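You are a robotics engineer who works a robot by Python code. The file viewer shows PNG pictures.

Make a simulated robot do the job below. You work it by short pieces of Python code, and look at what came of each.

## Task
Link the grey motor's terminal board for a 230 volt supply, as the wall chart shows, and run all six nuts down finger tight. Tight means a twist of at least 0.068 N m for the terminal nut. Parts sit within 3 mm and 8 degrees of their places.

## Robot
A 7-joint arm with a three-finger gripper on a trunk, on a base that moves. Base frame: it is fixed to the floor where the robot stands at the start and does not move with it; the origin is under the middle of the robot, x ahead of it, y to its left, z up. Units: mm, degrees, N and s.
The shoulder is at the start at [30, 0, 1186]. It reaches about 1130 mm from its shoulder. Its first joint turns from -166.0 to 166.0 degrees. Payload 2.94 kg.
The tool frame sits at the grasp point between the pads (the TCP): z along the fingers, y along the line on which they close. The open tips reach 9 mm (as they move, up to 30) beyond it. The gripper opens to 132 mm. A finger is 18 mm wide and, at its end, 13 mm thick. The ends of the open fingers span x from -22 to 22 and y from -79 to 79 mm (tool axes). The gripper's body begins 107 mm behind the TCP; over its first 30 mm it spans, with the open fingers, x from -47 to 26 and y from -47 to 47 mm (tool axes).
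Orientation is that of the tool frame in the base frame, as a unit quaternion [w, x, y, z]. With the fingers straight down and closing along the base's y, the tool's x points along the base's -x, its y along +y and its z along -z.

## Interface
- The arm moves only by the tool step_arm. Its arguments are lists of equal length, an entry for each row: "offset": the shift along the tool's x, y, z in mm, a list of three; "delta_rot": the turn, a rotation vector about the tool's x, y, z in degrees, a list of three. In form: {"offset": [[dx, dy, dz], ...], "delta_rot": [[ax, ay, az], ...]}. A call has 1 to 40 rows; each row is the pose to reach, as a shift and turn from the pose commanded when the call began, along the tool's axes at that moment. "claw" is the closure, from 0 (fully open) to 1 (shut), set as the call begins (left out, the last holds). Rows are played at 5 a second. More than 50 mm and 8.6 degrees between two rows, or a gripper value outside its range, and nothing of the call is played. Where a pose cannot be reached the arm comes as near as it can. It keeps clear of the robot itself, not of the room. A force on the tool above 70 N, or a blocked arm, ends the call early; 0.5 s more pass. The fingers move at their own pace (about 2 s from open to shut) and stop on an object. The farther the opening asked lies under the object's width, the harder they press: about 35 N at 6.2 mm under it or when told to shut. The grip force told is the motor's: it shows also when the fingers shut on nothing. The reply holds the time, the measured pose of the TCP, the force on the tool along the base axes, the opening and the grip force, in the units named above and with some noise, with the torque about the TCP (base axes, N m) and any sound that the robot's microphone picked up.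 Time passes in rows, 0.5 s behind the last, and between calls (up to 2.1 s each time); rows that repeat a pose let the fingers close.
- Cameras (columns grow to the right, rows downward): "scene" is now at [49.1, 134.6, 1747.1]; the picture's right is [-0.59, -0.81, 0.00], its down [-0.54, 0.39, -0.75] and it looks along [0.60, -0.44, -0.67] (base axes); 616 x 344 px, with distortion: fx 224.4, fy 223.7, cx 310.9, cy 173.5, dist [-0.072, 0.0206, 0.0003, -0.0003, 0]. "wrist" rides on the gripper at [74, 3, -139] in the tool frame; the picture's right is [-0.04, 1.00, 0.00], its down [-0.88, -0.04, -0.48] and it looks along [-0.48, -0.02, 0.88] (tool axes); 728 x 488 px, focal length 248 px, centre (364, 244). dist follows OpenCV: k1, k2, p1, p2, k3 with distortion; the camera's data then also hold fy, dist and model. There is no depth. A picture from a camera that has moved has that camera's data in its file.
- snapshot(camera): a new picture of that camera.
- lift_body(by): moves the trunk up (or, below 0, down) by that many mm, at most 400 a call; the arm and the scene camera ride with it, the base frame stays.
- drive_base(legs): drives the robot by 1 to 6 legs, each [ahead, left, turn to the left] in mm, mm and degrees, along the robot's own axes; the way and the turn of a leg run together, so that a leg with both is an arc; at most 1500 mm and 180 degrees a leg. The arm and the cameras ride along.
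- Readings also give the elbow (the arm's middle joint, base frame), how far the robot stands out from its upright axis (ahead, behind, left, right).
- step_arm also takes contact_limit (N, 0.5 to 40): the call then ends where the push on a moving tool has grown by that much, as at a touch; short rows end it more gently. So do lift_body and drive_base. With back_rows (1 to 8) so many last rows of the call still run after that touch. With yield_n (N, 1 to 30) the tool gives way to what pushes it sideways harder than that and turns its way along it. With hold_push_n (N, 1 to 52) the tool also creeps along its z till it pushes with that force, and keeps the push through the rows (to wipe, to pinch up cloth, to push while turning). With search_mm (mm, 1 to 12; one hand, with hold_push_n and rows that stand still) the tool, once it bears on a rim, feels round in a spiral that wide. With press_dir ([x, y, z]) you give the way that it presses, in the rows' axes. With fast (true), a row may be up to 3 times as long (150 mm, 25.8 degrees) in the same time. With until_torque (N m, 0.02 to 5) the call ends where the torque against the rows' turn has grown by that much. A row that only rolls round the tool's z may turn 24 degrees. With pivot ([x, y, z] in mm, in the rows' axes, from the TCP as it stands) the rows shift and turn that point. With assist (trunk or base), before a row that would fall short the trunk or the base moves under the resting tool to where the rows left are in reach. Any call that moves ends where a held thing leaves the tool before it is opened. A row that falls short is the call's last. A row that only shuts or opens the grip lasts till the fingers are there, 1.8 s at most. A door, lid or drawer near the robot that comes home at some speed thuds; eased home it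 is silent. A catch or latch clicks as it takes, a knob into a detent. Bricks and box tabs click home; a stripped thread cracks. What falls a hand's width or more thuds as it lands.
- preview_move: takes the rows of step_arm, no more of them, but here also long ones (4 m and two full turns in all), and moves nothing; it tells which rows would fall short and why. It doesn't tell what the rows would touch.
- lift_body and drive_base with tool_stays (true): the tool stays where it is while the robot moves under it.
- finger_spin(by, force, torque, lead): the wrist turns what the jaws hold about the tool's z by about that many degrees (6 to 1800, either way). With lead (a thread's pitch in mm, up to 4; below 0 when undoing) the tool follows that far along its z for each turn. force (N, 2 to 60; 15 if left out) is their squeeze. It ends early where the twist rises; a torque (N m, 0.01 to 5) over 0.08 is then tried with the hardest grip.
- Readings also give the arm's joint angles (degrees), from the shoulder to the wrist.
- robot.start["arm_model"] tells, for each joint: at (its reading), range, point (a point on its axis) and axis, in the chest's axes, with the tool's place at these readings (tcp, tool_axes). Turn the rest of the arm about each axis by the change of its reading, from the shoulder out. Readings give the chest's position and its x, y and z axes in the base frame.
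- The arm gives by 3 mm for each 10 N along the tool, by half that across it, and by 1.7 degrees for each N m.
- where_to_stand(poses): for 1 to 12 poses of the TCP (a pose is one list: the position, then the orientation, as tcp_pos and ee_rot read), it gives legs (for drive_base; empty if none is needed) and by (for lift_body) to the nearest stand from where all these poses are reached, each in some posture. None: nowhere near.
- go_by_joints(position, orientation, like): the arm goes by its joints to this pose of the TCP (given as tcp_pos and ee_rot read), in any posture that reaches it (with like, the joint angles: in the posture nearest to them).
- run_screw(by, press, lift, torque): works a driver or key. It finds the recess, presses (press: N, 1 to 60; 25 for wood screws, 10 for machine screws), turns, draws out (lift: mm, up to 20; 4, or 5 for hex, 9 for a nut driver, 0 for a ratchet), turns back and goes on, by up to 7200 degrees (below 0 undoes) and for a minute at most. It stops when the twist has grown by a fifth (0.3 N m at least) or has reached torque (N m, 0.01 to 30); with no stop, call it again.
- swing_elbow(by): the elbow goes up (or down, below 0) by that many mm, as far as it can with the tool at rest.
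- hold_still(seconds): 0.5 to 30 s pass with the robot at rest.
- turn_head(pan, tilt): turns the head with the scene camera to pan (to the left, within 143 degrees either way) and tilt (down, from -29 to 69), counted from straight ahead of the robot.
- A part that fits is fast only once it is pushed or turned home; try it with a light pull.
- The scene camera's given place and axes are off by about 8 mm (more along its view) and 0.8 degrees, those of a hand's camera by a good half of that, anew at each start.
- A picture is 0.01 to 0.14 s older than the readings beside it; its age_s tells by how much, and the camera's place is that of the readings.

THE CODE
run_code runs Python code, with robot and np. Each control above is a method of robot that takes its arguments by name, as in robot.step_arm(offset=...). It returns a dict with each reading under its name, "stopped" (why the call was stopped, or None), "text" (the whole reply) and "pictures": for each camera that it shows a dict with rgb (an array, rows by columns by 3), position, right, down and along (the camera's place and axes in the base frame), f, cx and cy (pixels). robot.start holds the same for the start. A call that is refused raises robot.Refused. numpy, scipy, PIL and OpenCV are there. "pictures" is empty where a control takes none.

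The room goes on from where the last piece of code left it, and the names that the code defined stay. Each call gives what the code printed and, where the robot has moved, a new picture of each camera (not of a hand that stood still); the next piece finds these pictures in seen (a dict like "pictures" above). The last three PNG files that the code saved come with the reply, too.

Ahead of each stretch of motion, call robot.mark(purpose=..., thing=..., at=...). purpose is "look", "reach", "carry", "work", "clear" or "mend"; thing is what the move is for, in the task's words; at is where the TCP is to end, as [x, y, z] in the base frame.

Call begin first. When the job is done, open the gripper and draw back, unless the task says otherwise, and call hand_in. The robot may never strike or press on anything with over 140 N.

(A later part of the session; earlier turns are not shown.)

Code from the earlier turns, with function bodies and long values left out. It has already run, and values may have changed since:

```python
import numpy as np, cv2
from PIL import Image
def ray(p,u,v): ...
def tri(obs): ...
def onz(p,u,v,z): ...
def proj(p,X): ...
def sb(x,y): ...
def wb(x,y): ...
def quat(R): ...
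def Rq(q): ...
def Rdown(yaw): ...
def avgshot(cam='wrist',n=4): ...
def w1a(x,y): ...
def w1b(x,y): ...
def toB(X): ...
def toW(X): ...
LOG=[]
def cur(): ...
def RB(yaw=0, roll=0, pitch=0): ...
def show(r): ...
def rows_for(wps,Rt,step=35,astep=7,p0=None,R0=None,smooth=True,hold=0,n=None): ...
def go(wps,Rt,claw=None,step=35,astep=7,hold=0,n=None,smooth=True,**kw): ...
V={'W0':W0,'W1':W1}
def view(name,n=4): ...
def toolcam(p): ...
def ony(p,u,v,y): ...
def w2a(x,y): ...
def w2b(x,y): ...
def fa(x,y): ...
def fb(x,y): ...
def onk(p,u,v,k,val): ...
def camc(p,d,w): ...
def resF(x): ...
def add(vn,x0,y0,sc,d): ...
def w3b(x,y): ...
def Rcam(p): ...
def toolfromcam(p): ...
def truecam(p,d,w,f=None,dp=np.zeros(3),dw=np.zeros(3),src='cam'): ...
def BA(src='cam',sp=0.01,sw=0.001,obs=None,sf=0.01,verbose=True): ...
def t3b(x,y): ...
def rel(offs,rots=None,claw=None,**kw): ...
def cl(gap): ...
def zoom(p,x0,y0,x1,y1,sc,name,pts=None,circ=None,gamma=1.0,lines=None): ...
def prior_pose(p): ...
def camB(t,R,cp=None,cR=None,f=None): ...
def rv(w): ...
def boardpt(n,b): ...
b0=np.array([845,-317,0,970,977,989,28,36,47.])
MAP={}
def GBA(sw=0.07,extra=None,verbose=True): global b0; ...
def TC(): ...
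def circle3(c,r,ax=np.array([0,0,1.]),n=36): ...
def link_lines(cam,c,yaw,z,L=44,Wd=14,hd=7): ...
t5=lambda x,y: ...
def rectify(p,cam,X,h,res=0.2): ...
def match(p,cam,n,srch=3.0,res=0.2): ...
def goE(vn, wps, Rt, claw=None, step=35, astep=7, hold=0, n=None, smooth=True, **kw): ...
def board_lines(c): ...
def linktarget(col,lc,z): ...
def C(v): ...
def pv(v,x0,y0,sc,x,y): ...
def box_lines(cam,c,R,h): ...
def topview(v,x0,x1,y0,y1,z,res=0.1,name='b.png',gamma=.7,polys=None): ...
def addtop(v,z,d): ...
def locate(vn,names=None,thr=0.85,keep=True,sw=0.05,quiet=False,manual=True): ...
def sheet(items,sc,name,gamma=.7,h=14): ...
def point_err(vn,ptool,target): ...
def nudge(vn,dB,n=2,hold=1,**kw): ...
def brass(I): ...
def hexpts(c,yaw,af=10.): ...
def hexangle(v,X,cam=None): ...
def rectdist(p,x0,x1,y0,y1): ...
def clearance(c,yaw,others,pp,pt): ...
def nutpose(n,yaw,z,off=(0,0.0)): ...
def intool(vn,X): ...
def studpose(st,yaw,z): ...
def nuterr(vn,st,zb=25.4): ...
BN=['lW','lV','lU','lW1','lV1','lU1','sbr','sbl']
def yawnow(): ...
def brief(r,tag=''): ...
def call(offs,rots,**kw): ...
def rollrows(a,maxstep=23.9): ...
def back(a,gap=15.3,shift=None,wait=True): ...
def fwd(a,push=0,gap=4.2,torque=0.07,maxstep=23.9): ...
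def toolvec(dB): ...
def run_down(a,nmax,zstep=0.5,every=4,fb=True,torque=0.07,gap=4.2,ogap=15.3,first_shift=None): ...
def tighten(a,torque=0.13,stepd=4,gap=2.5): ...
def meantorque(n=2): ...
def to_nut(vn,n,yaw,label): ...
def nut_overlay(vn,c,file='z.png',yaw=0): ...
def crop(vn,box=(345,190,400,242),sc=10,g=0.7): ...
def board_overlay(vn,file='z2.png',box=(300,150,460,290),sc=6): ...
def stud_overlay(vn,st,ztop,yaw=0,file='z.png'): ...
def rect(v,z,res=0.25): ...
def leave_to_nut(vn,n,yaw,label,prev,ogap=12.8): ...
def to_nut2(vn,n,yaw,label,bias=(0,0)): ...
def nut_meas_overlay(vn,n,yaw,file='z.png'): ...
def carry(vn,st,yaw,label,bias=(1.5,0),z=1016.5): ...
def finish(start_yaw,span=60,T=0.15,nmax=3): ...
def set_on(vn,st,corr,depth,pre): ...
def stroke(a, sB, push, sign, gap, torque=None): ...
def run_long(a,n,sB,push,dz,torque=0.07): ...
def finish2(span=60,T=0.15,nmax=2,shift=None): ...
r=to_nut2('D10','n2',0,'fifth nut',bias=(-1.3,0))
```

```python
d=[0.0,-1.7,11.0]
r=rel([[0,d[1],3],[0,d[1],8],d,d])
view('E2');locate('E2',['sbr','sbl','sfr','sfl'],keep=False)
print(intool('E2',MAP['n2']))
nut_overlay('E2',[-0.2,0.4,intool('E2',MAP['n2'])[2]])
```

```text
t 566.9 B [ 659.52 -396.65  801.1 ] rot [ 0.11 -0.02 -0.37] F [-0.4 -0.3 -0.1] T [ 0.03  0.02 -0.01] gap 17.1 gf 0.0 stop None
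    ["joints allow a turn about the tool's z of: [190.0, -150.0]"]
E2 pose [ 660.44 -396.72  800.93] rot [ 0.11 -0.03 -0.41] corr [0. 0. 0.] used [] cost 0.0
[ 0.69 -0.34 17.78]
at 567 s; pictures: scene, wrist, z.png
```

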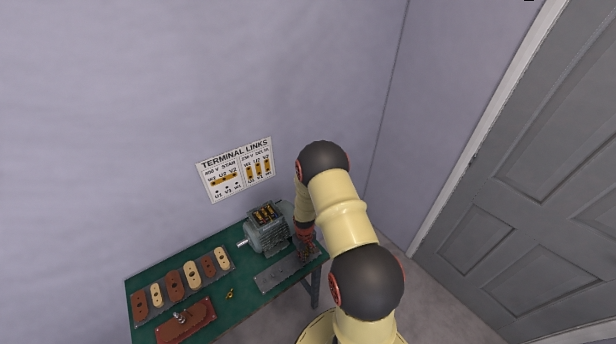

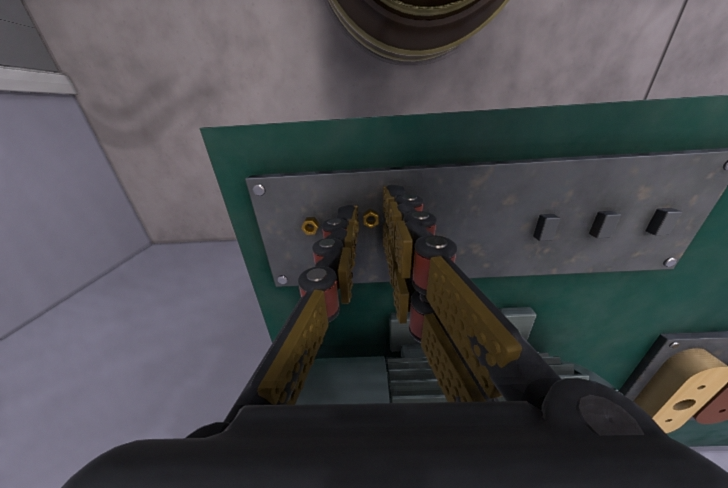

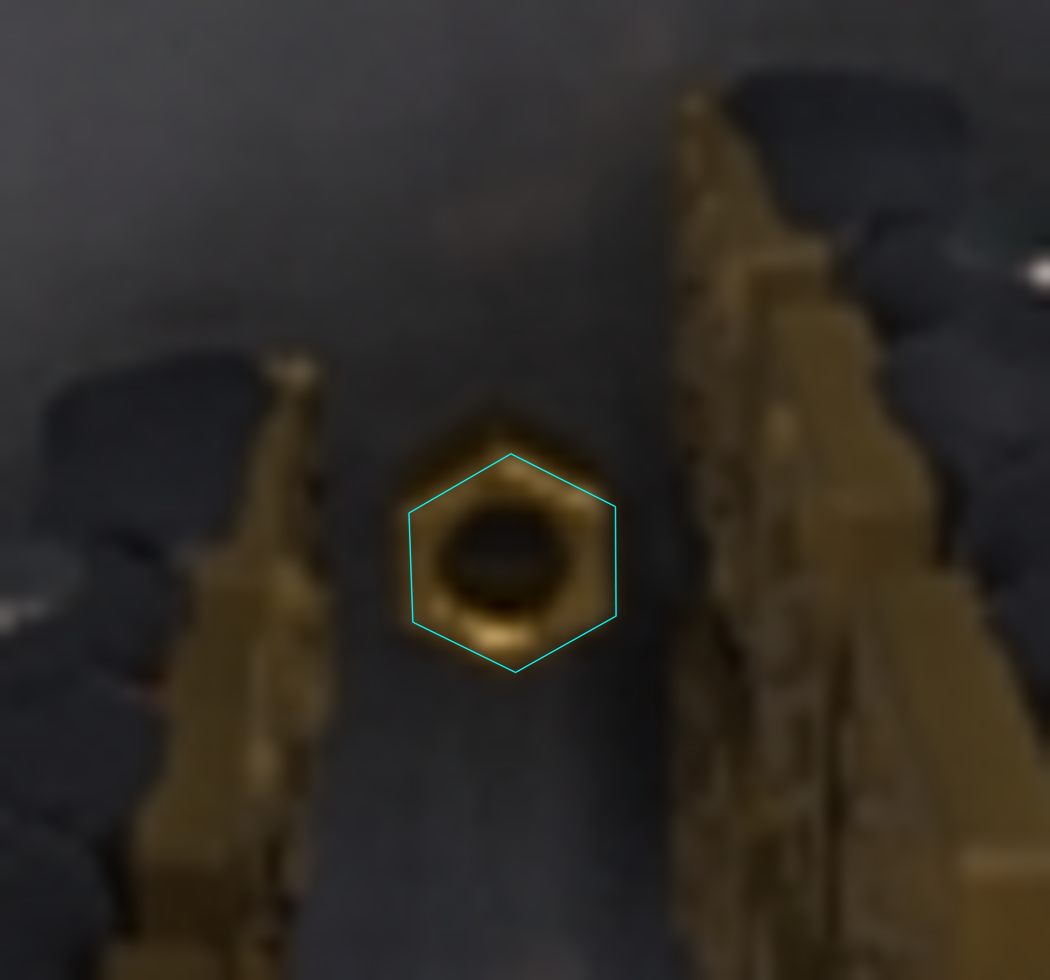

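```python
r=rel([[0.1,0,0.4]]*2,claw=cl(5.0))
view('E3');locate('E3',['sbr','sbl','sfr','sfl'],keep=False,thr=0.8)
nut_overlay('E3',[0.2,0.95,16.8],file='z0.png')
if 6.7<r['finger_gap']<8.1 and r['grasp_force']>6:
    r=carry('E3','U1',86,'fifth nut to stud U1',bias=(0.8,0.3))
    view('E4');locate('E4',BN,keep=False)
    print('err',nuterr('E4','U1',24.3))
    board_overlay('E4',box=(280,120,460,280),sc=5)
    nut_overlay('E4',[0.2,0.95,16.8])
```

```text
t 568.1 B [ 659.08 -396.73  801.3 ] rot [-0.02 -0.11 -0.37] F [-0.22 -0.04 -0.3 ] T [0.02 0.   0.02] gap 7.2 gf 25.8 stop None
    ["joints allow a turn about the tool's z of: [190.0, -150.0]"]
E3 pose [ 660.13 -396.12  800.95] rot [-0.04 -0.06 -0.29] corr [ 0.96  0.87 -0.11] used [('sfr', 0.8)] cost 3.0
t 572.6 B [ 833.19 -288.02 1018.6 ] rot [ 0.25 -0.04 86.02] F [-0.45  0.96  0.4 ] T [-0.01 -0.02  0.01] gap 7.2 gf 24.7 stop None
    ['mean force: [-0.08, -0.1, -0.03]', "joints allow a turn about the tool's z of: [260.0, -80.0]"]
E4 pose [ 832.53 -288.   1017.84] rot [ 0.2  -0.03 86.  ] corr [-0.36  0.82 -0.01] used [('lW', 0.97), ('lV', 0.98), ('lW1', 0.97), ('lV1', 0.99)] cost 1.5
err [ 1.22  0.2  -5.37]
at 573 s; pictures: scene, wrist, z0.png, z2.png, z.png
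```

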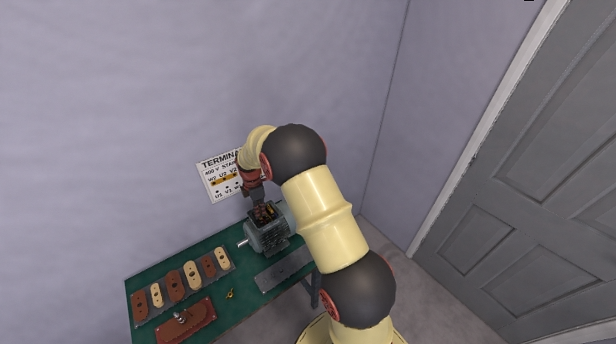

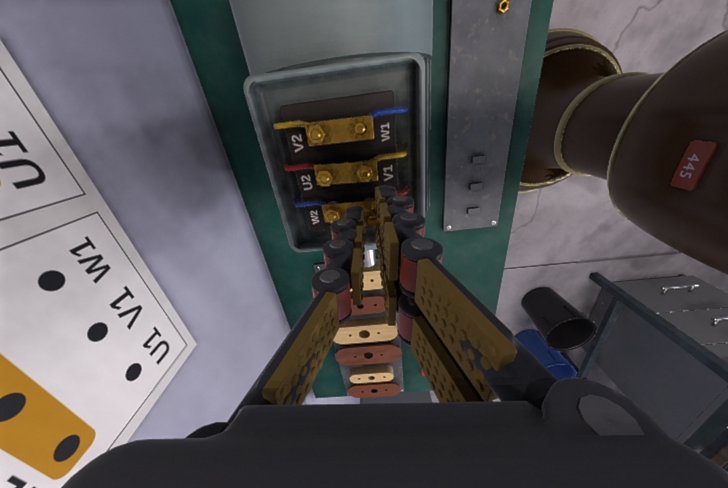

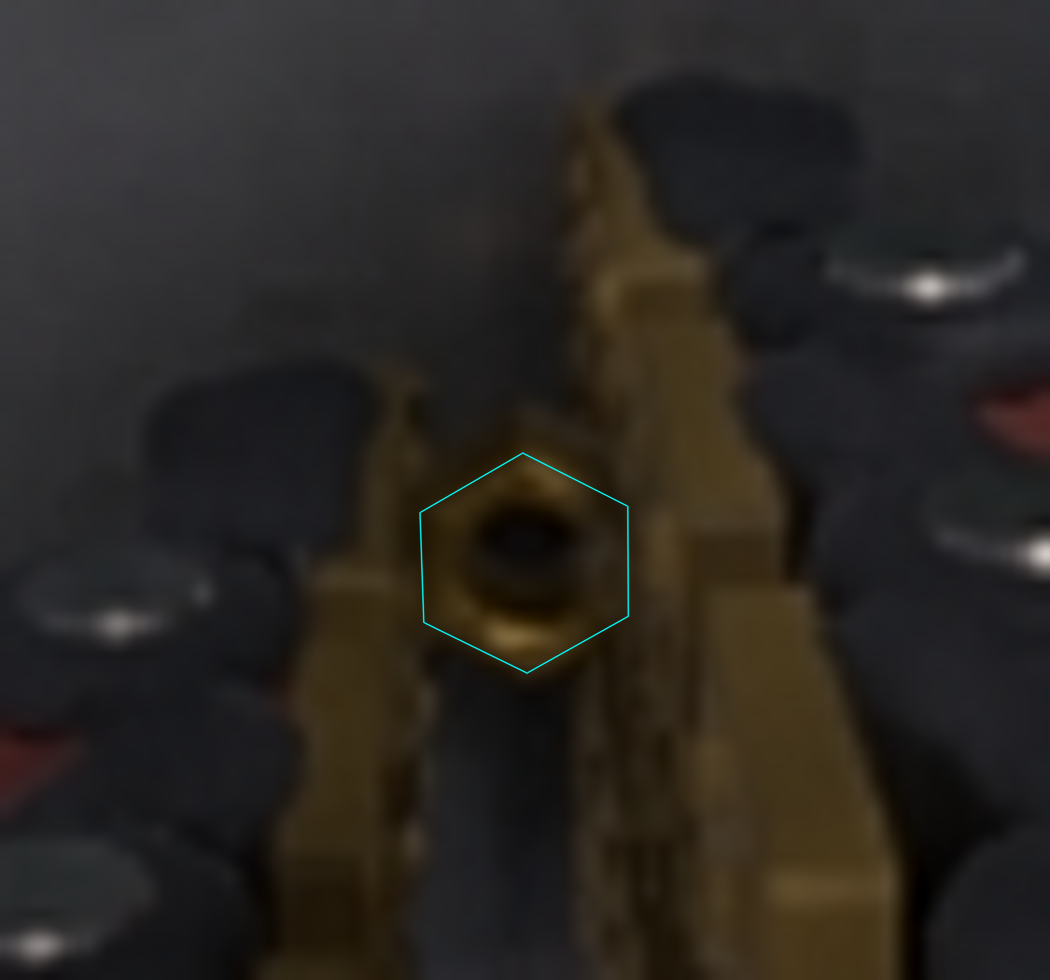

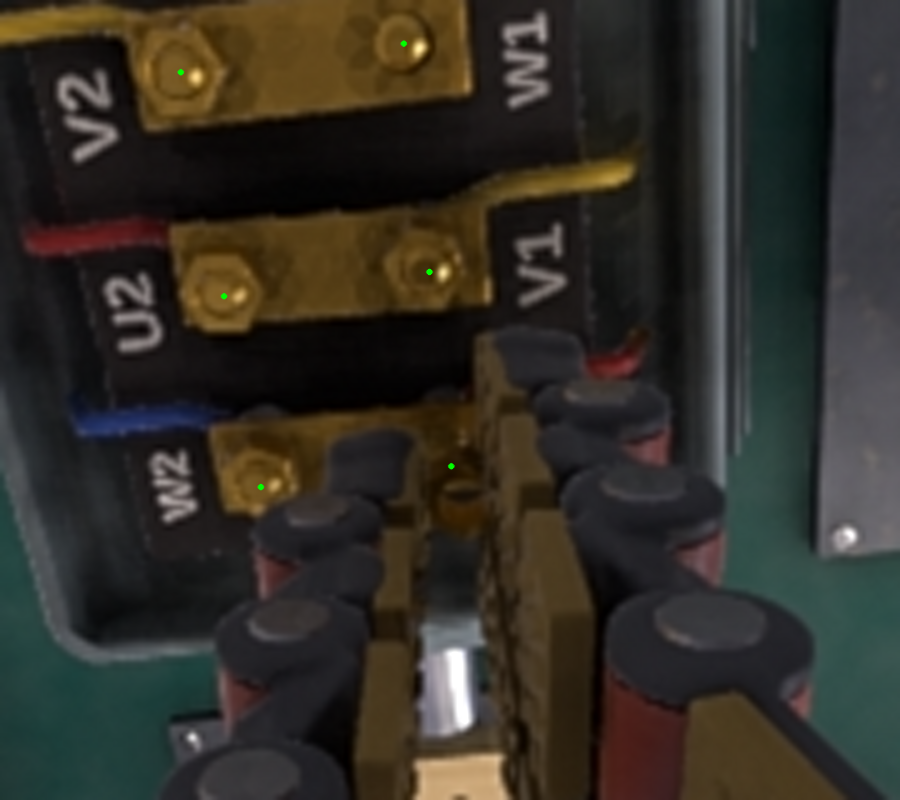

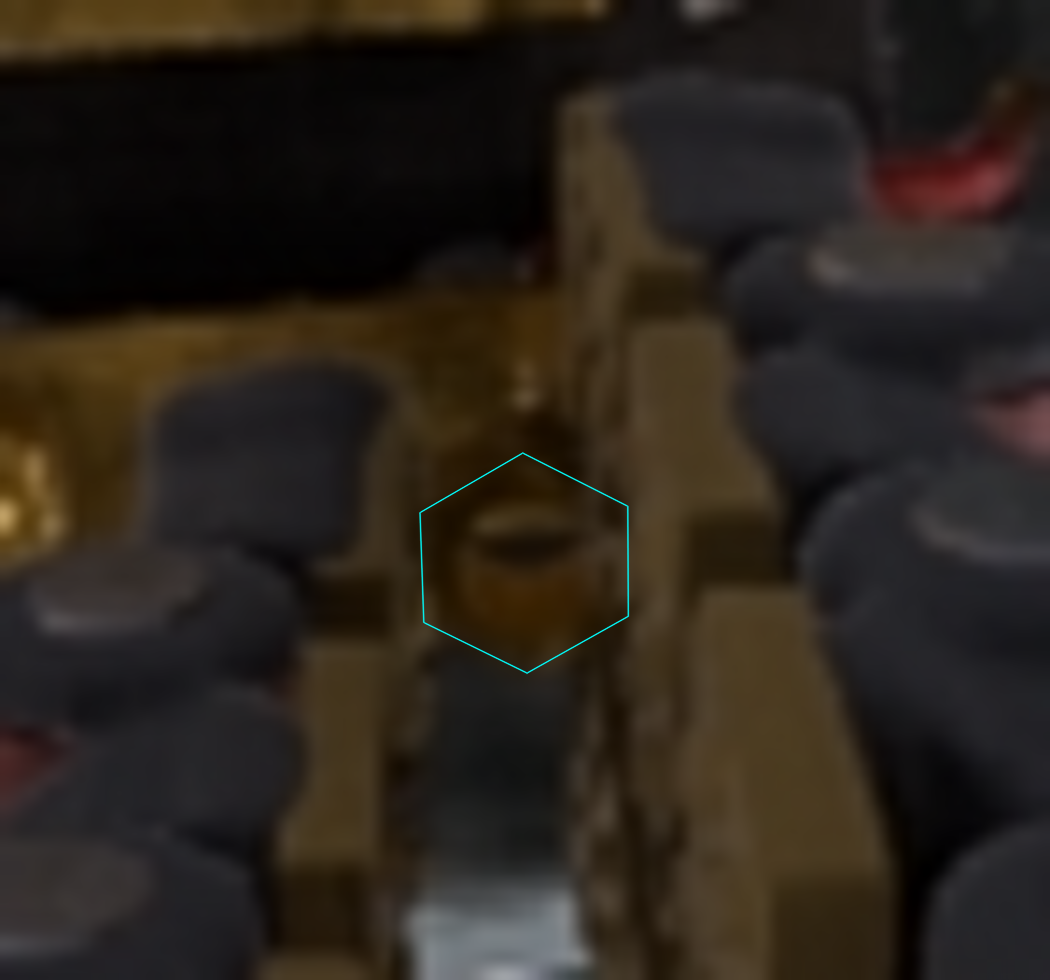

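```python
set_on('E4','U1',(1.3,-0.2),11,'E5')
```

```text
t 574.6 B [ 835.12 -288.88 1006.4 ] rot [ 0.27  0.09 86.02] F [-2.11  1.33 -0.9 ] T [ 0.    0.05 -0.02] gap 7.2 gf 25.1 stop stopped in row 6: the force on the tool changed by as much as was asked; the commanded pose now lies on the row's line, as far along as the tool got
    ["joints allow a turn about the tool's z of: [260.0, -80.0]", "stopped in row 6: the force on the tool changed by as much as was asked; the commanded pose now lies on the row's line, as far along as the tool got"]
E5a pose [ 834.41 -288.15 1006.53] rot [ 0.25  0.09 85.99] corr [-0.46  0.43  0.11] used [('lW', 0.96), ('lV', 0.96), ('lW1', 0.96), ('lV1', 0.98)] cost 1.0
err [-0.61  0.36  5.94]
t 576.4 B [ 835.22 -288.91 1006.4 ] rot [ 0.28  0.21 86.02] F [-3.43  0.36  3.3 ] T [0.03 0.12 0.04] gap 7.2 gf 25.4 stop None
    ['mean force: [-3.69, -0.22, 3.46]', "joints allow a turn about the tool's z of: [260.0, -80.0]"]
E5b pose [ 834.48 -288.14 1006.54] rot [ 0.28  0.15 85.99] corr [-0.37  0.47  0.13] used [('lW', 0.96), ('lV', 0.96), ('lW1', 0.95), ('lV1', 0.97)] cost 1.1
err [-0.66  0.37  5.93]
mean force B [-3.61  0.81  3.46]
at 576 s; pictures: scene, wrist, z.png
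```

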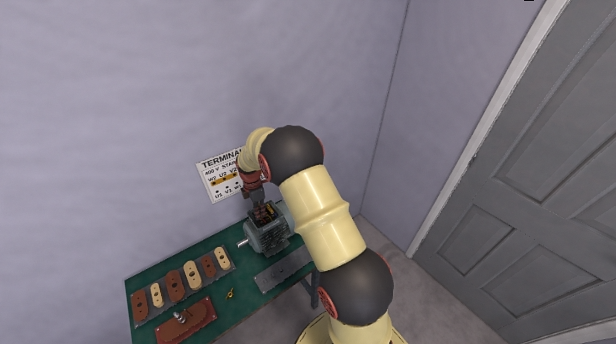

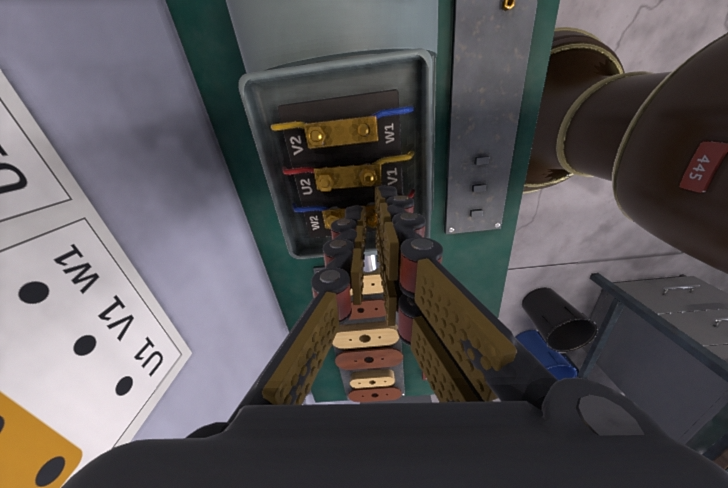

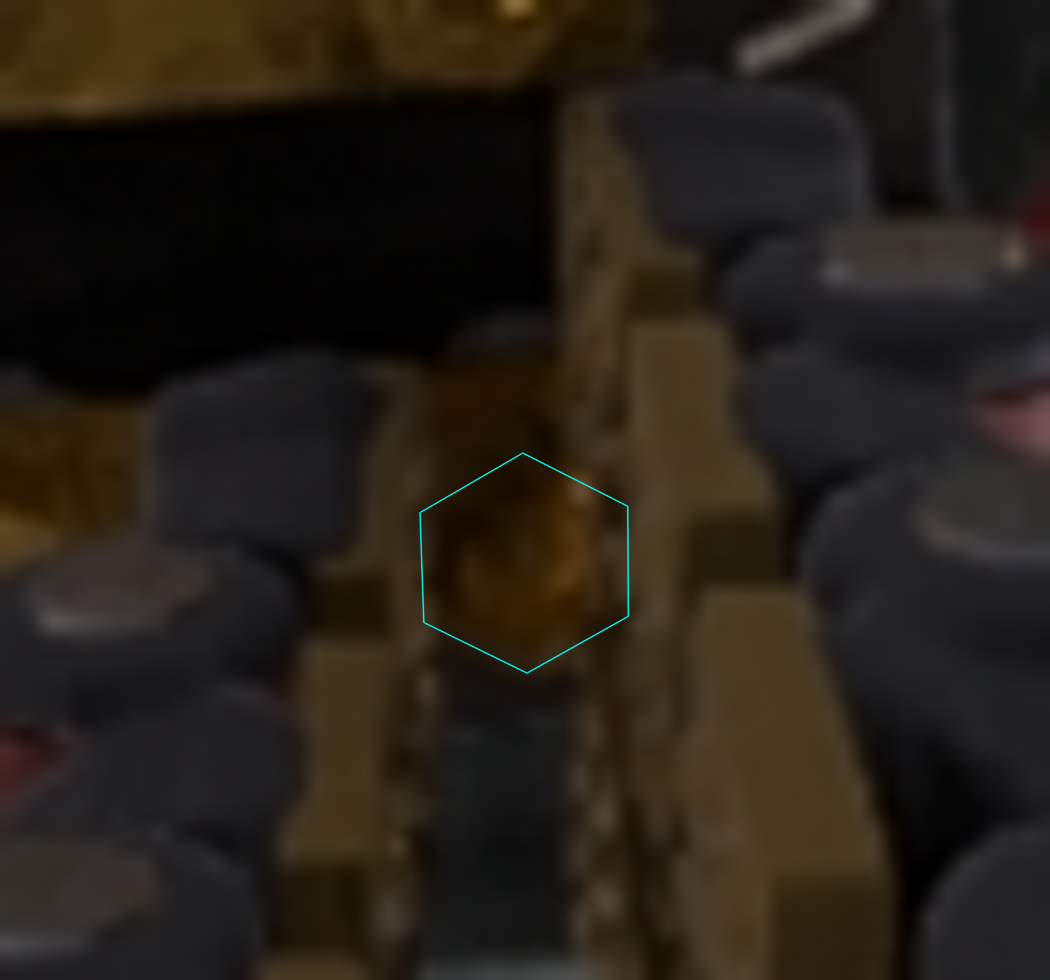

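```python
robot.mark(purpose="work",thing="fifth nut on stud U1",at=toW([833.8,-288.3,1004]).tolist())
s1=toolvec([-0.5,0.1,0])+np.array([0,0,0.0]);s2=toolvec([-1.1,-0.5,0])+np.array([0,0,0.2])
r=call([s1,s1,s2,s2,s2],[[0,0,8],[0,0,31],[0,0,39],[0,0,61],[0,0,83]],until_torque=0.07);brief(r,'fwd ')
if not r['stopped']:
    r=stroke(83,(0.5,0.5),-1.3,-1,12.6);brief(r,'back')
view('E6');locate('E6',BN,keep=False)
print('err',nuterr('E6','U1',24.3))
stud_overlay('E6','U1',989.7,3)
```

```text
fwd  t 577.8 [ 833.24 -290.01 1006.4 ] yaw 3.3 F [-2.25 -0.6   3.9 ] Tz 0.04 gap 7.2 gf 24.6  []
back t 580.3 [ 833.89 -288.11 1006.1 ] yaw 86.5 F [0.  0.  0.6] Tz 0.00 gap 13.6 gf 0.0  []
E6 pose [ 833.29 -287.99 1006.11] rot [-0.03 -0.01 86.46] corr [-0.42  0.48  0.15] used [('lW', 0.96), ('lV', 0.91), ('lW1', 0.95), ('lV1', 0.96)] cost 6.3
err [0.4  0.27 6.35]
at 580 s; pictures: scene, wrist, z.png
```

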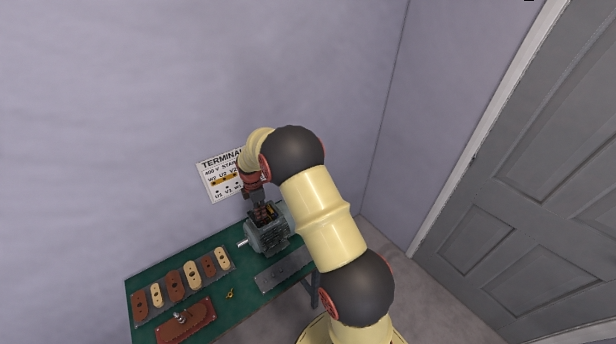

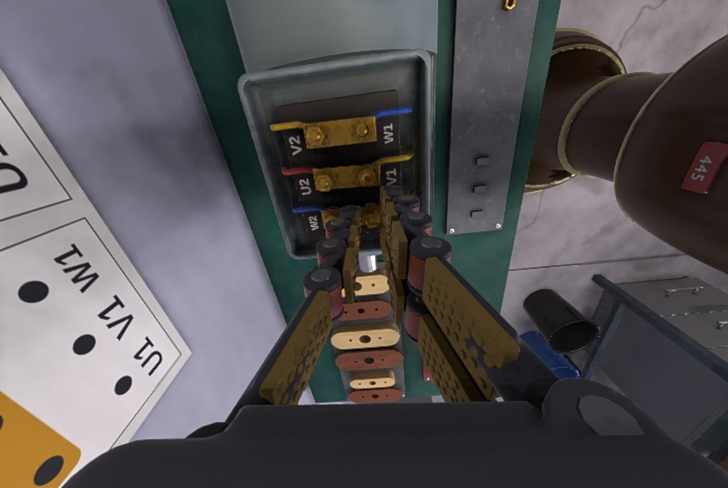

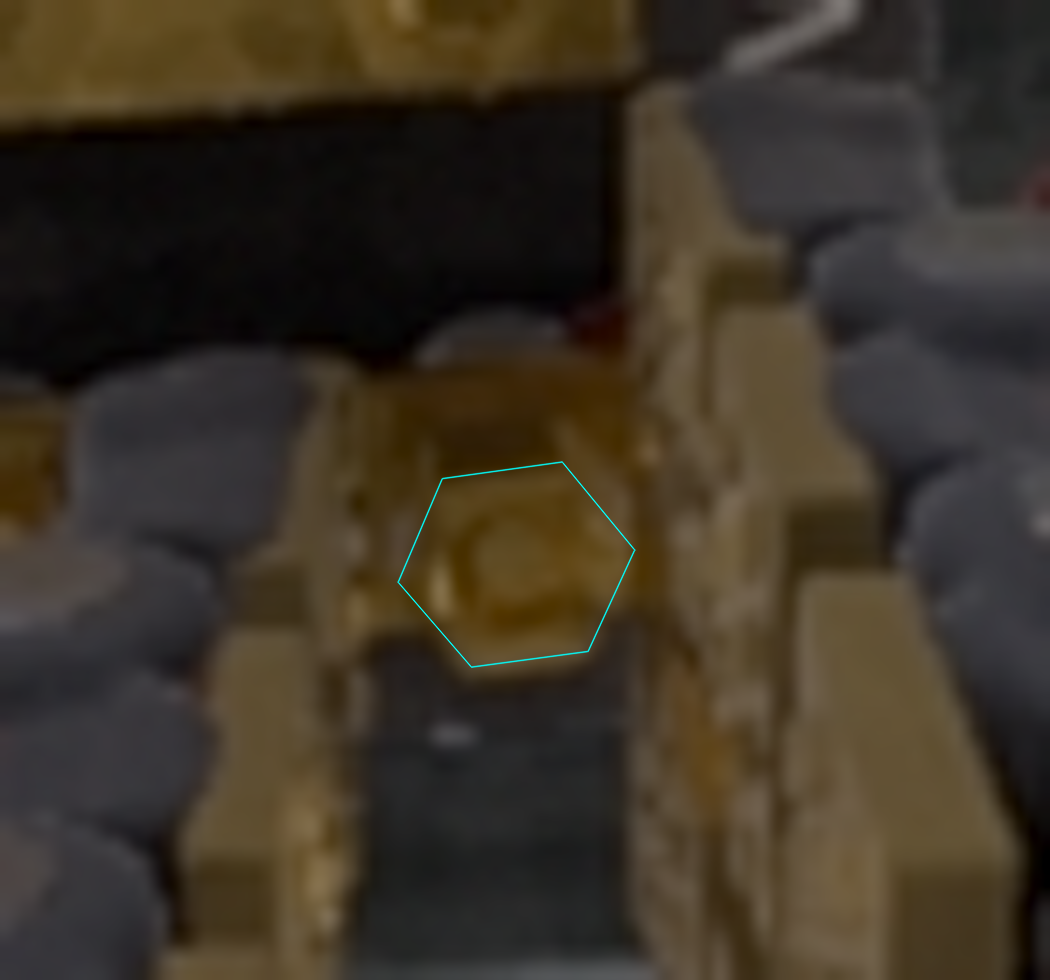

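```python
s=run_long(83,4,(-0.5,-0.5),0.7,0.1);print(s)
if s=='more': print(run_long(83,5,(-0.5,-0.5),0.3,0.15))
view('E7');locate('E7',BN,keep=False)
print('err',nuterr('E7','U1',24.3))
stud_overlay('E7','U1',987.7,3)
```

```text
fwd  t 582.3 [ 833.06 -290.27 1006.7 ] yaw 2.9 F [-1.37 -0.44  2.8 ] Tz -0.01 gap 8.0 gf 18.2  []
back t 584.4 [ 834.26 -288.63 1007.3 ] yaw 86.2 F [ 0.88 -0.56 -0.1 ] Tz -0.01 gap 13.1 gf 0.2  []
fwd  t 586.7 [ 833.01 -289.   1005.7 ] yaw 2.9 F [-3.3  -1.34  3.3 ] Tz 0.06 gap 9.2 gf 23.2  []
back t 589.4 [ 833.53 -287.91 1004.8 ] yaw 86.2 F [ 0.23 -0.27  0.8 ] Tz -0.01 gap 13.5 gf 0.2  []
fwd  t 591.7 [ 833.38 -290.25 1005.4 ] yaw 2.6 F [ 1.26 -1.4   0.1 ] Tz -0.04 gap 7.2 gf 25.7  []
back t 594.2 [ 833.63 -287.21 1005.8 ] yaw 86.2 F [ 0.71  0.32 -0.1 ] Tz 0.01 gap 13.6 gf 0.1  []
fwd  t 596.3 [ 833.76 -291.09 1005.5 ] yaw 2.6 F [-1.47 -4.05  1.3 ] Tz 0.00 gap 7.7 gf 17.6  []
back t 598.8 [ 836.13 -288.65 1006.6 ] yaw 86.2 F [ 0.93  0.36 -0.1 ] Tz 0.01 gap 13.1 gf 0.2  []
more
fwd  t 601.3 [ 833.83 -289.03 1004.9 ] yaw 3.1 F [-1.39 -0.12 -0.3 ] Tz 0.00 gap 9.1 gf 20.8  []
back t 603.1 [ 834.32 -287.71 1005.1 ] yaw 86.3 F [ 0.26 -0.18 -0.2 ] Tz 0.02 gap 13.3 gf 0.0  []
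fwd  t 605.2 [ 834.63 -289.16 1005.2 ] yaw 3.2 F [ 0.64 -2.47 -0.1 ] Tz -0.02 gap 7.3 gf 24.6  []
back t 607.2 [ 834.86 -288.7  1005.8 ] yaw 86.5 F [ 0.45 -0.23 -0.8 ] Tz -0.02 gap 13.1 gf 0.0  []
fwd  t 609.5 [ 833.05 -290.68 1005.8 ] yaw 2.9 F [ 1.04 -1.44  1.7 ] Tz -0.03 gap 9.2 gf 21.0  []
back t 611.6 [ 833.97 -288.55 1005.6 ] yaw 86.3 F [-1.18  0.23 -1.2 ] Tz 0.02 gap 13.7 gf 0.0  []
fwd  t 613.6 [ 833.34 -288.58 1006.2 ] yaw 3.0 F [-0.04 -1.24  0.7 ] Tz 0.01 gap 7.2 gf 25.3  []
back t 615.7 [ 834.16 -287.88 1006.7 ] yaw 86.2 F [-0.23  0.27  0.7 ] Tz -0.02 gap 13.6 gf 0.0  []
fwd  t 618.0 [ 833.35 -289.62 1004.8 ] yaw 2.6 F [ 0.44 -3.56 -0.5 ] Tz -0.02 gap 8.0 gf 17.8  []
back t 619.9 [ 834.95 -287.69 1005.8 ] yaw 86.3 F [ 0.27  0.23 -0.4 ] Tz 0.01 gap 13.1 gf 0.2  []
more
E7 pose [ 833.67 -288.   1005.84] rot [ 0.1   0.08 86.3 ] corr [-0.72  0.4   0.17] used [('lW', 0.96), ('lV', 0.91), ('lW1', 0.96), ('lV1', 0.97)] cost 3.6
err [0.08 0.27 6.63]
at 620 s; pictures: scene, wrist, z.png
```

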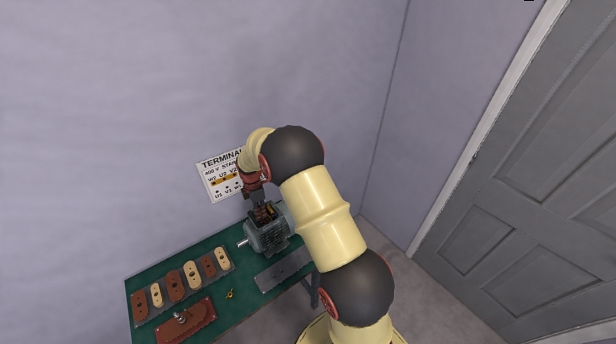

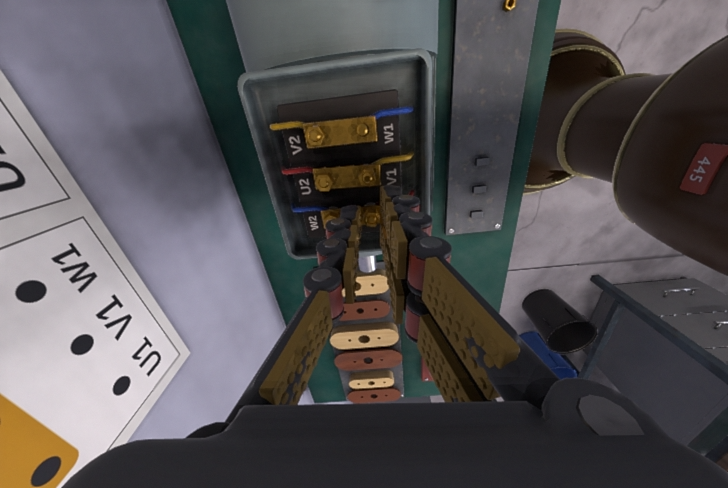

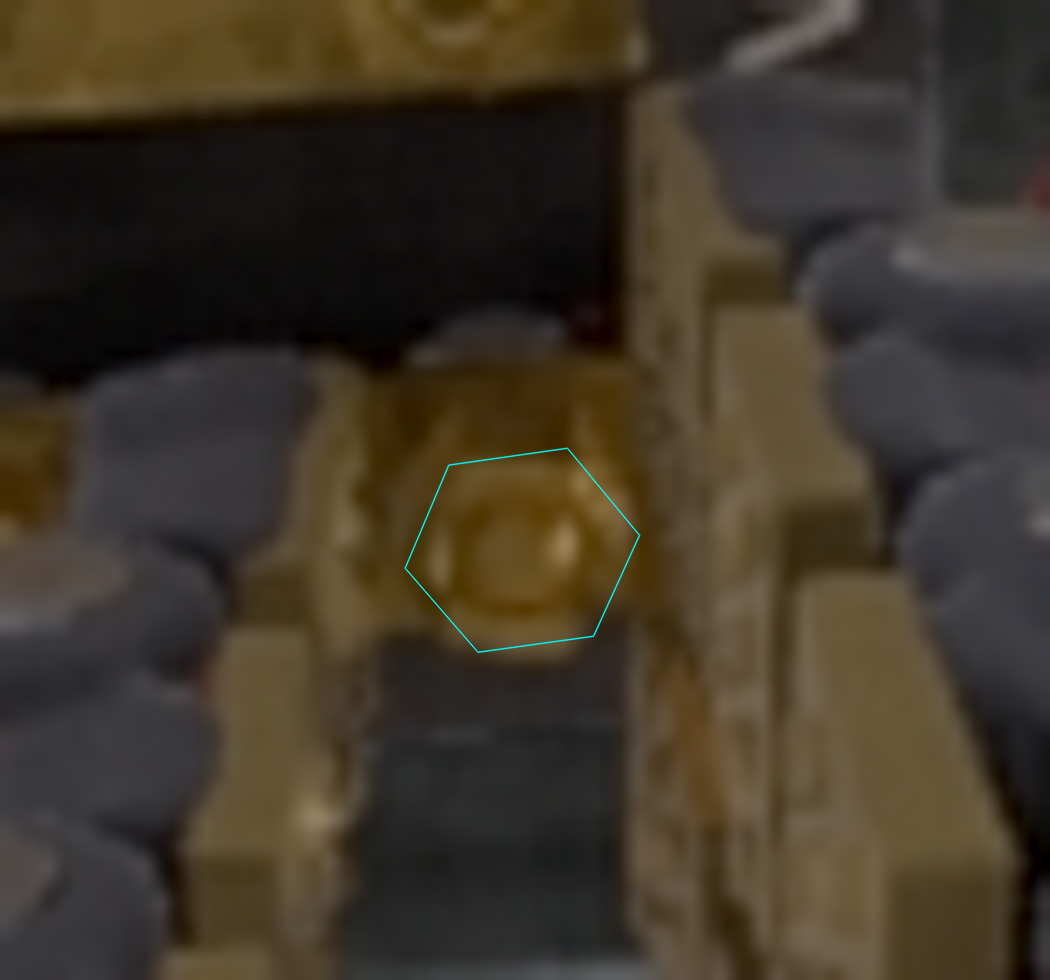

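```python
print(run_long(83,11,(-0.5,-0.35),0.3,0.25))
view('E8');locate('E8',BN,keep=False)
print('err',nuterr('E8','U1',24.3))
stud_overlay('E8','U1',986.2,yawnow())
```

```text
fwd  t 622.4 [ 833.82 -288.72 1004.5 ] yaw 2.5 F [ 1.76 -3.31  1.4 ] Tz 0.01 gap 9.0 gf 23.8  []
back t 624.5 [ 834.52 -287.36 1004.2 ] yaw 86.2 F [ 0.3   0.33 -0.4 ] Tz 0.00 gap 13.1 gf 0.0  []
fwd  t 626.6 [ 832.8  -289.36 1003.2 ] yaw 2.5 F [ 3.54 -4.34  0.4 ] Tz -0.03 gap 6.9 gf 25.5  []
back t 629.5 [ 833.15 -287.8  1004.8 ] yaw 86.3 F [-0.03 -0.1   0.4 ] Tz -0.04 gap 13.5 gf 0.1  []
fwd  t 631.8 [ 833.3  -288.36 1003.6 ] yaw 3.0 F [ 3.79 -3.48 -0.7 ] Tz -0.03 gap 7.6 gf 20.1  []
back t 634.6 [ 834.45 -287.23 1005.2 ] yaw 86.3 F [-0.23 -0.45  0.  ] Tz 0.02 gap 12.8 gf 0.0  []
fwd  t 636.9 [ 833.9  -289.16 1003.4 ] yaw 2.6 F [ 1.63 -4.11  1.3 ] Tz -0.04 gap 8.2 gf 18.8  []
back t 639.4 [ 834.14 -287.97 1004.3 ] yaw 86.1 F [-1.07 -0.11 -0.1 ] Tz 0.01 gap 13.6 gf 0.0  []
fwd  t 641.6 [ 833.92 -288.74 1003.  ] yaw 3.0 F [ 2.18 -1.46  0.2 ] Tz 0.00 gap 9.0 gf 22.4  []
back t 643.7 [ 833.64 -288.25 1004.3 ] yaw 86.3 F [-0.26  0.18  0.1 ] Tz 0.01 gap 13.3 gf 0.0  []
fwd  t 645.6 [ 833.57 -290.31 1002.9 ] yaw 3.0 F [ 1.4  -0.92 -0.7 ] Tz 0.01 gap 7.1 gf 24.2  []
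back t 647.5 [ 833.46 -288.51 1003.5 ] yaw 86.3 F [ 0.85  0.07 -0.1 ] Tz 0.02 gap 13.5 gf 0.1  []
fwd  t 649.8 [ 833.2  -289.06 1004.  ] yaw 2.8 F [-1.95 -2.46  0.7 ] Tz 0.00 gap 9.7 gf 18.5  []
back t 652.0 [ 833.29 -287.31 1001.5 ] yaw 86.3 F [-0.12 -0.07  0.2 ] Tz 0.00 gap 13.7 gf 0.0  []
fwd  t 654.9 [ 833.21 -289.38 1001.9 ] yaw 11.4 F [ 2.36 -1.93  0.4 ] Tz 0.01 gap 9.0 gf 19.4 stopped in row 6: the torque grew by the amount asked; the commanded pose is now the measured one []
stop
E8 pose [ 833.68 -289.25 1001.94] rot [-0.26 -0.33 11.42] corr [-0.37 -0.17  0.17] used [('lW', 0.97), ('lV', 0.96), ('lW1', 0.96), ('lV1', 0.96)] cost 1.2
err [-0.3   0.31 10.54]
at 655 s; pictures: scene, wrist, z.png
```

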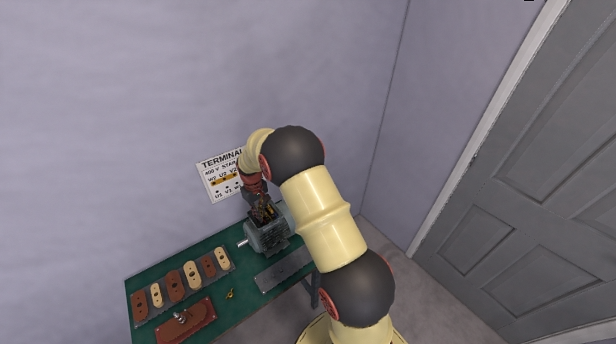

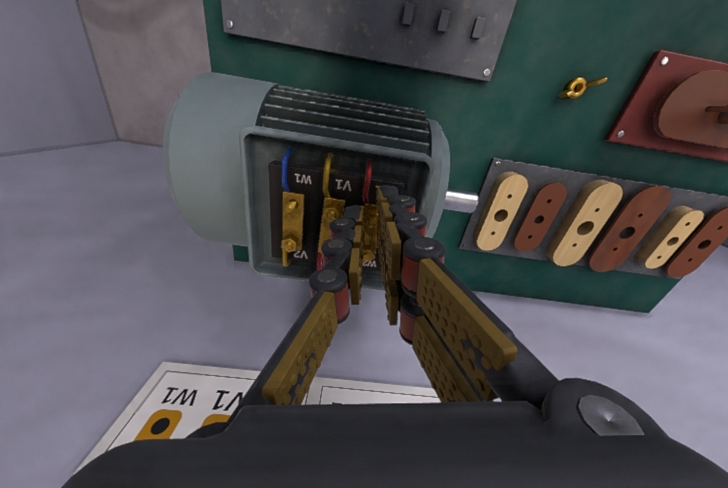

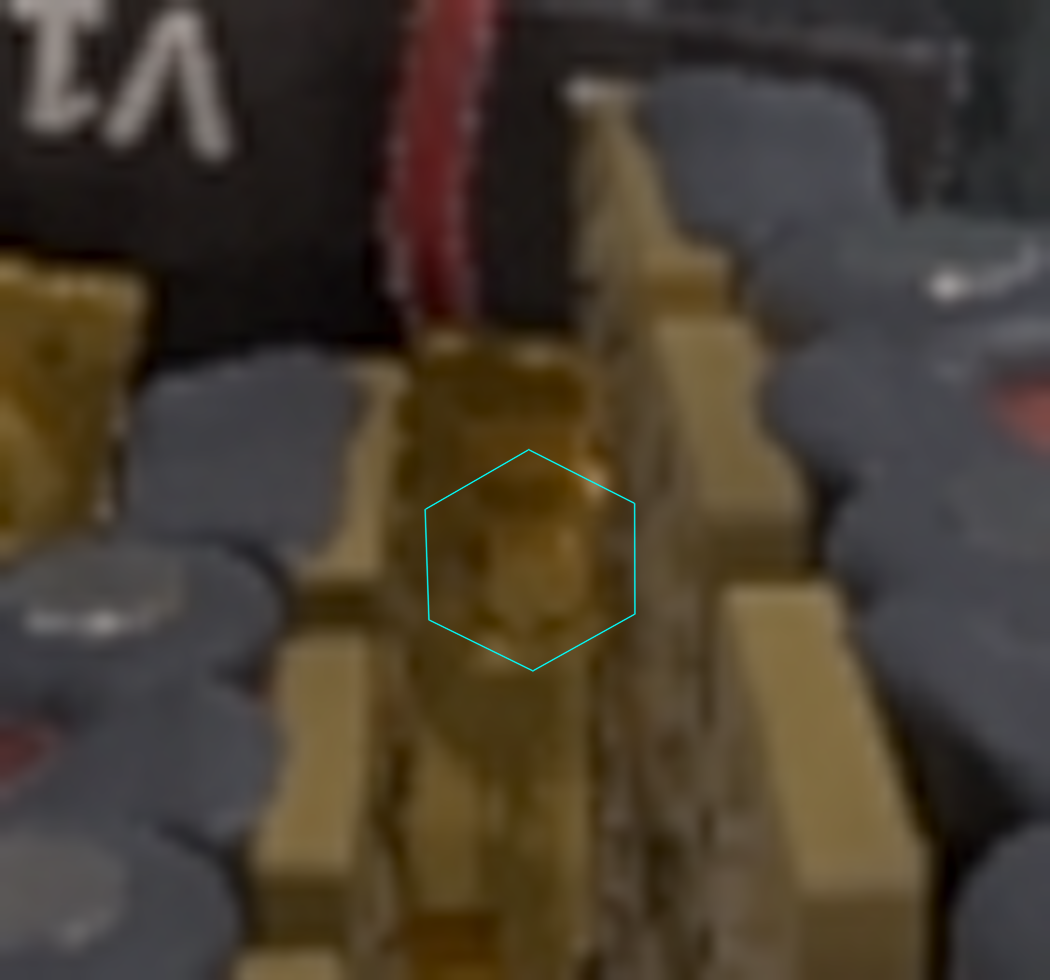

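```python
r=back(66,gap=12.6,shift=[0,0,-1.8]);brief(r,'back')
r=tighten(66,torque=0.17,stepd=7,gap=1.0)
```

```text
back t 657.2 [ 834.81 -288.9  1006.  ] yaw 77.4 F [ 0.37 -0.52  0.6 ] Tz 0.02 gap 13.3 gf 0.1  []
tight t 663.0 [ 833.97 -288.55 1003.8 ] yaw 11.3 F [ 0.67 -0.92  0.3 ] Tz -0.03 gap 8.0 gf 35.1  []
at 663 s; pictures: scene, wrist
```

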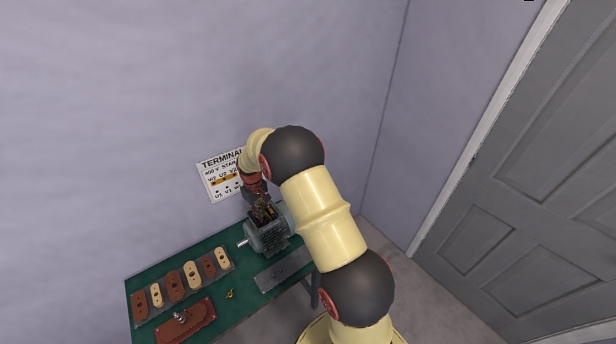

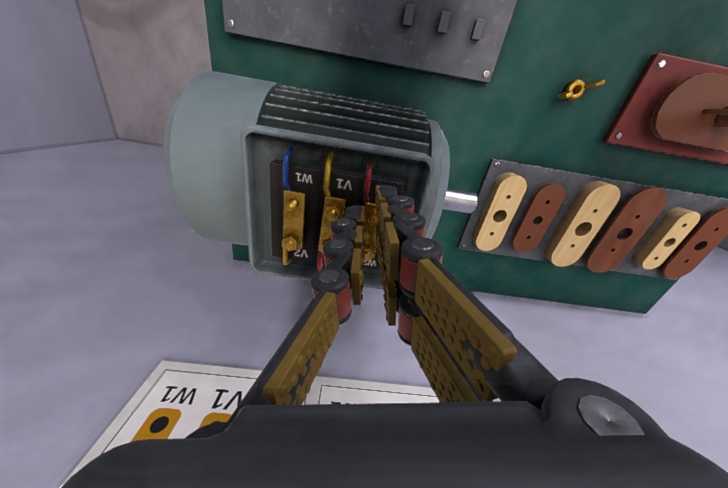

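```python
view('E9',8);locate('E9',BN,keep=False)
c=boardpt('U1',b0)
def tv(vn,st,z,file,half=9,res=0.025,gamma=0.7):
    c=boardpt(st,b0);X=np.array([c[0],c[1],z]);I=rectify(V[vn],C(vn),X,(half,half),res).astype(np.float32)
    lo,hi=np.percentile(I,1),np.percentile(I,99)
    return (np.clip((I-lo)/(hi-lo),0,1)**gamma*255).astype(np.uint8)
Image.fromarray(np.hstack([tv('E8','U1',986.6,'',res=0.04),tv('E9','U1',986.6,'',res=0.04)])).save('z.png')
for r_ in LOG[-4:]: print(r_['time_s'],r_['wrist_torque'],r_['wrist_force'],r_['finger_gap'],r_['grasp_force'])
```

```text
E9 pose [ 834.01 -289.53 1003.36] rot [-0.31 -0.24 11.4 ] corr [ 0.4  -0.76 -0.07] used [('lW', 0.97), ('lV', 0.97), ('lW1', 0.97), ('lV1', 0.97), ('sbr', 0.87)] cost 3.4
652.0 [-0.01, -0.05, 0.0] [-0.1, -0.1, 0.2] 13.7 0.0
654.9 [-0.03, -0.09, 0.01] [2.8, -1.2, 0.4] 9.0 19.4
657.2 [0.01, 0.01, 0.02] [0.5, -0.4, 0.6] 13.3 0.1
663.0 [0.0, 0.01, -0.03] [0.9, -0.7, 0.3] 8.0 35.1
at 663 s; pictures: z.png
```

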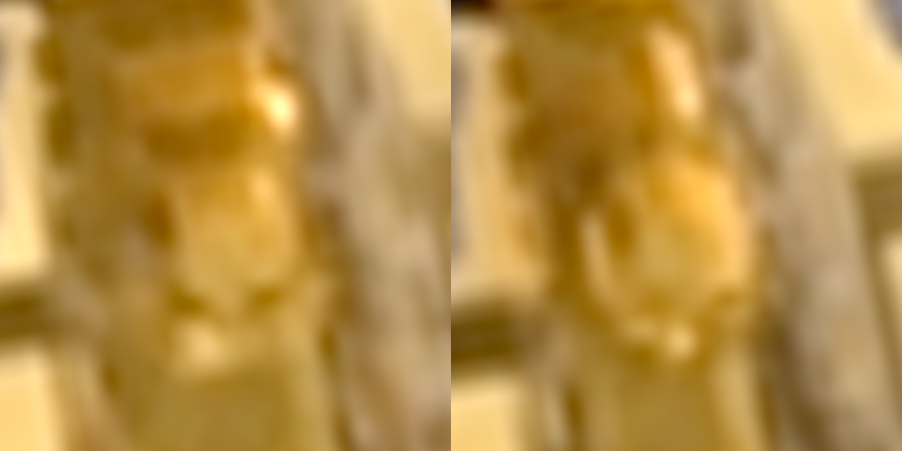

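```python
r=back(60,gap=12.6);brief(r,'back')
view('E10',8);locate('E10',BN,keep=False)
stud_overlay('E10','U1',986.3,yawnow())
Image.fromarray(np.hstack([tv('E7','U1',987.9,'',res=0.04),tv('E10','U1',986.6,'',res=0.04)])).save('z2.png')
```

```text
back t 664.6 [ 833.35 -288.89 1006.4 ] yaw 71.4 F [ 0.45 -0.23 -0.8 ] Tz -0.02 gap 13.0 gf 0.1  []
E10 pose [ 833.14 -289.15 1005.09] rot [-0.27 -0.04 71.39] corr [-0.78  0.2  -0.21] used [('lW', 0.97), ('lV', 0.96), ('lW1', 0.96), ('lV1', 0.96)] cost 1.9
at 665 s; pictures: scene, wrist, z.png, z2.png
```

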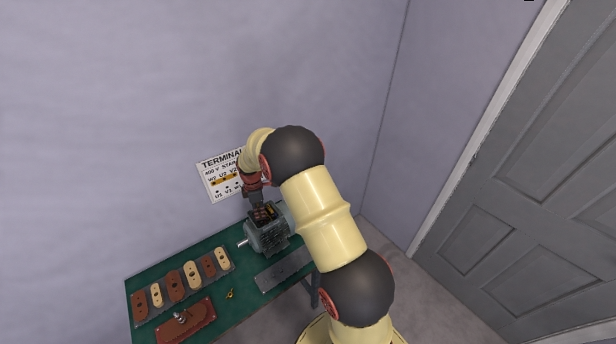

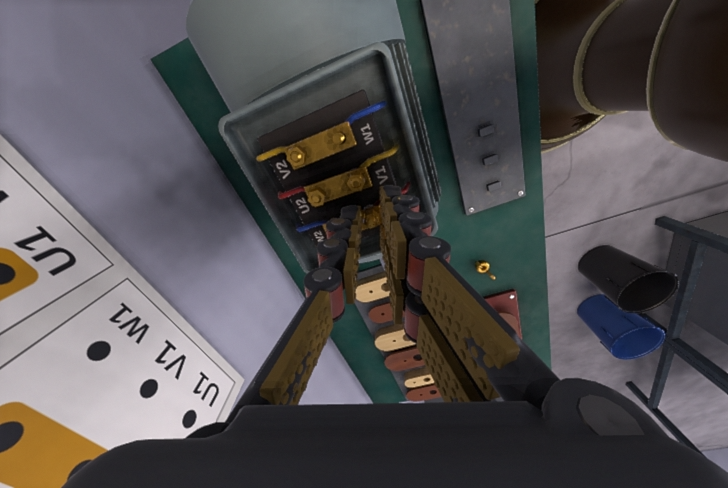

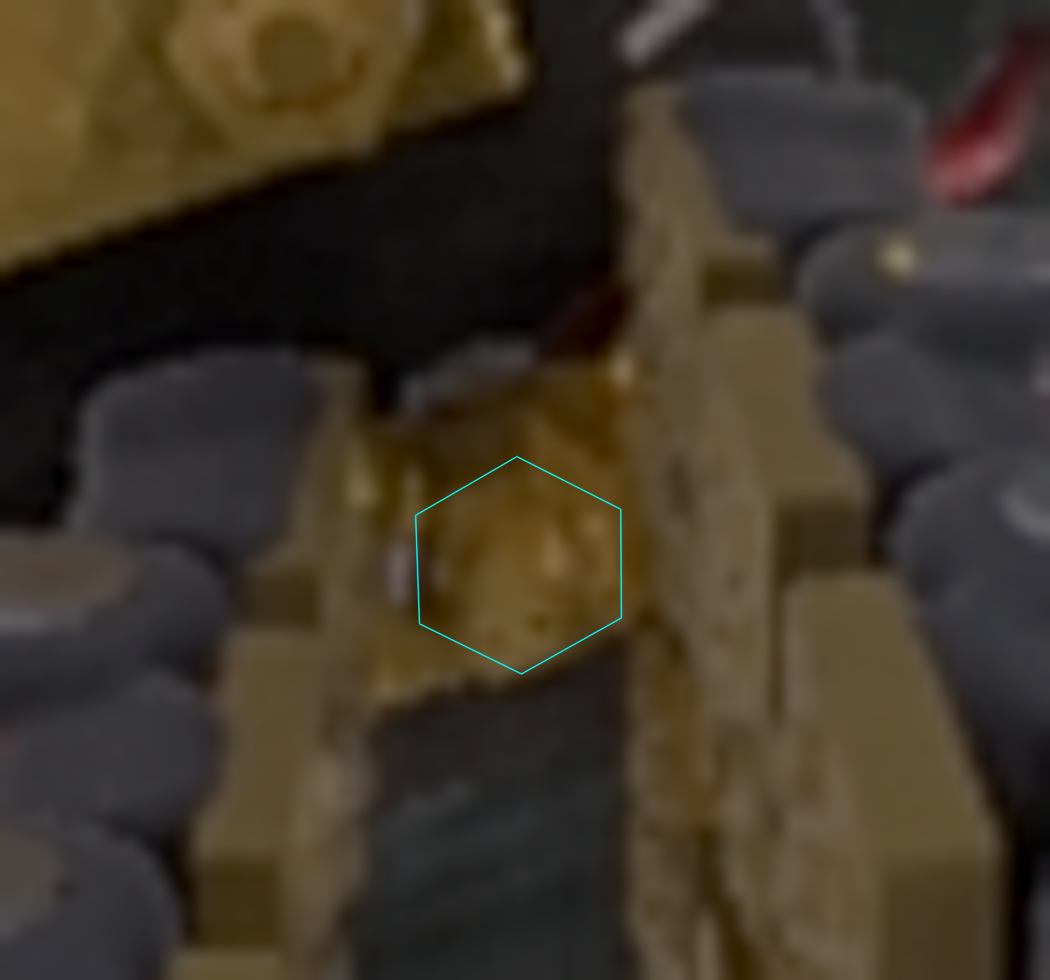

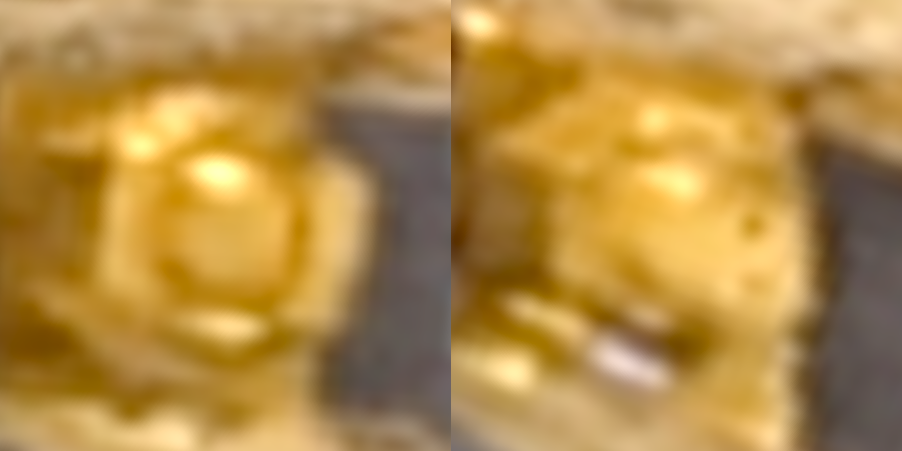

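```python
r=call([[0,0,0.8]],[[0,0,8.5]]);brief(r,'align')
r=tighten(48,torque=0.16,stepd=7,gap=1.0)
```

```text
align t 665.2 [ 833.96 -288.96 1004.3 ] yaw 62.7 F [-0.07  0.12 -0.8 ] Tz 0.00 gap 13.0 gf 0.1  []
tight t 667.5 [ 834.48 -289.32 1003.5 ] yaw 47.9 F [ 2.07 -0.39 -0.5 ] Tz -0.01 gap 7.0 gf 35.4 stopped in row 5: the torque grew by the amount asked; the commanded pose is now the measured one []
at 668 s; pictures: scene, wrist
```

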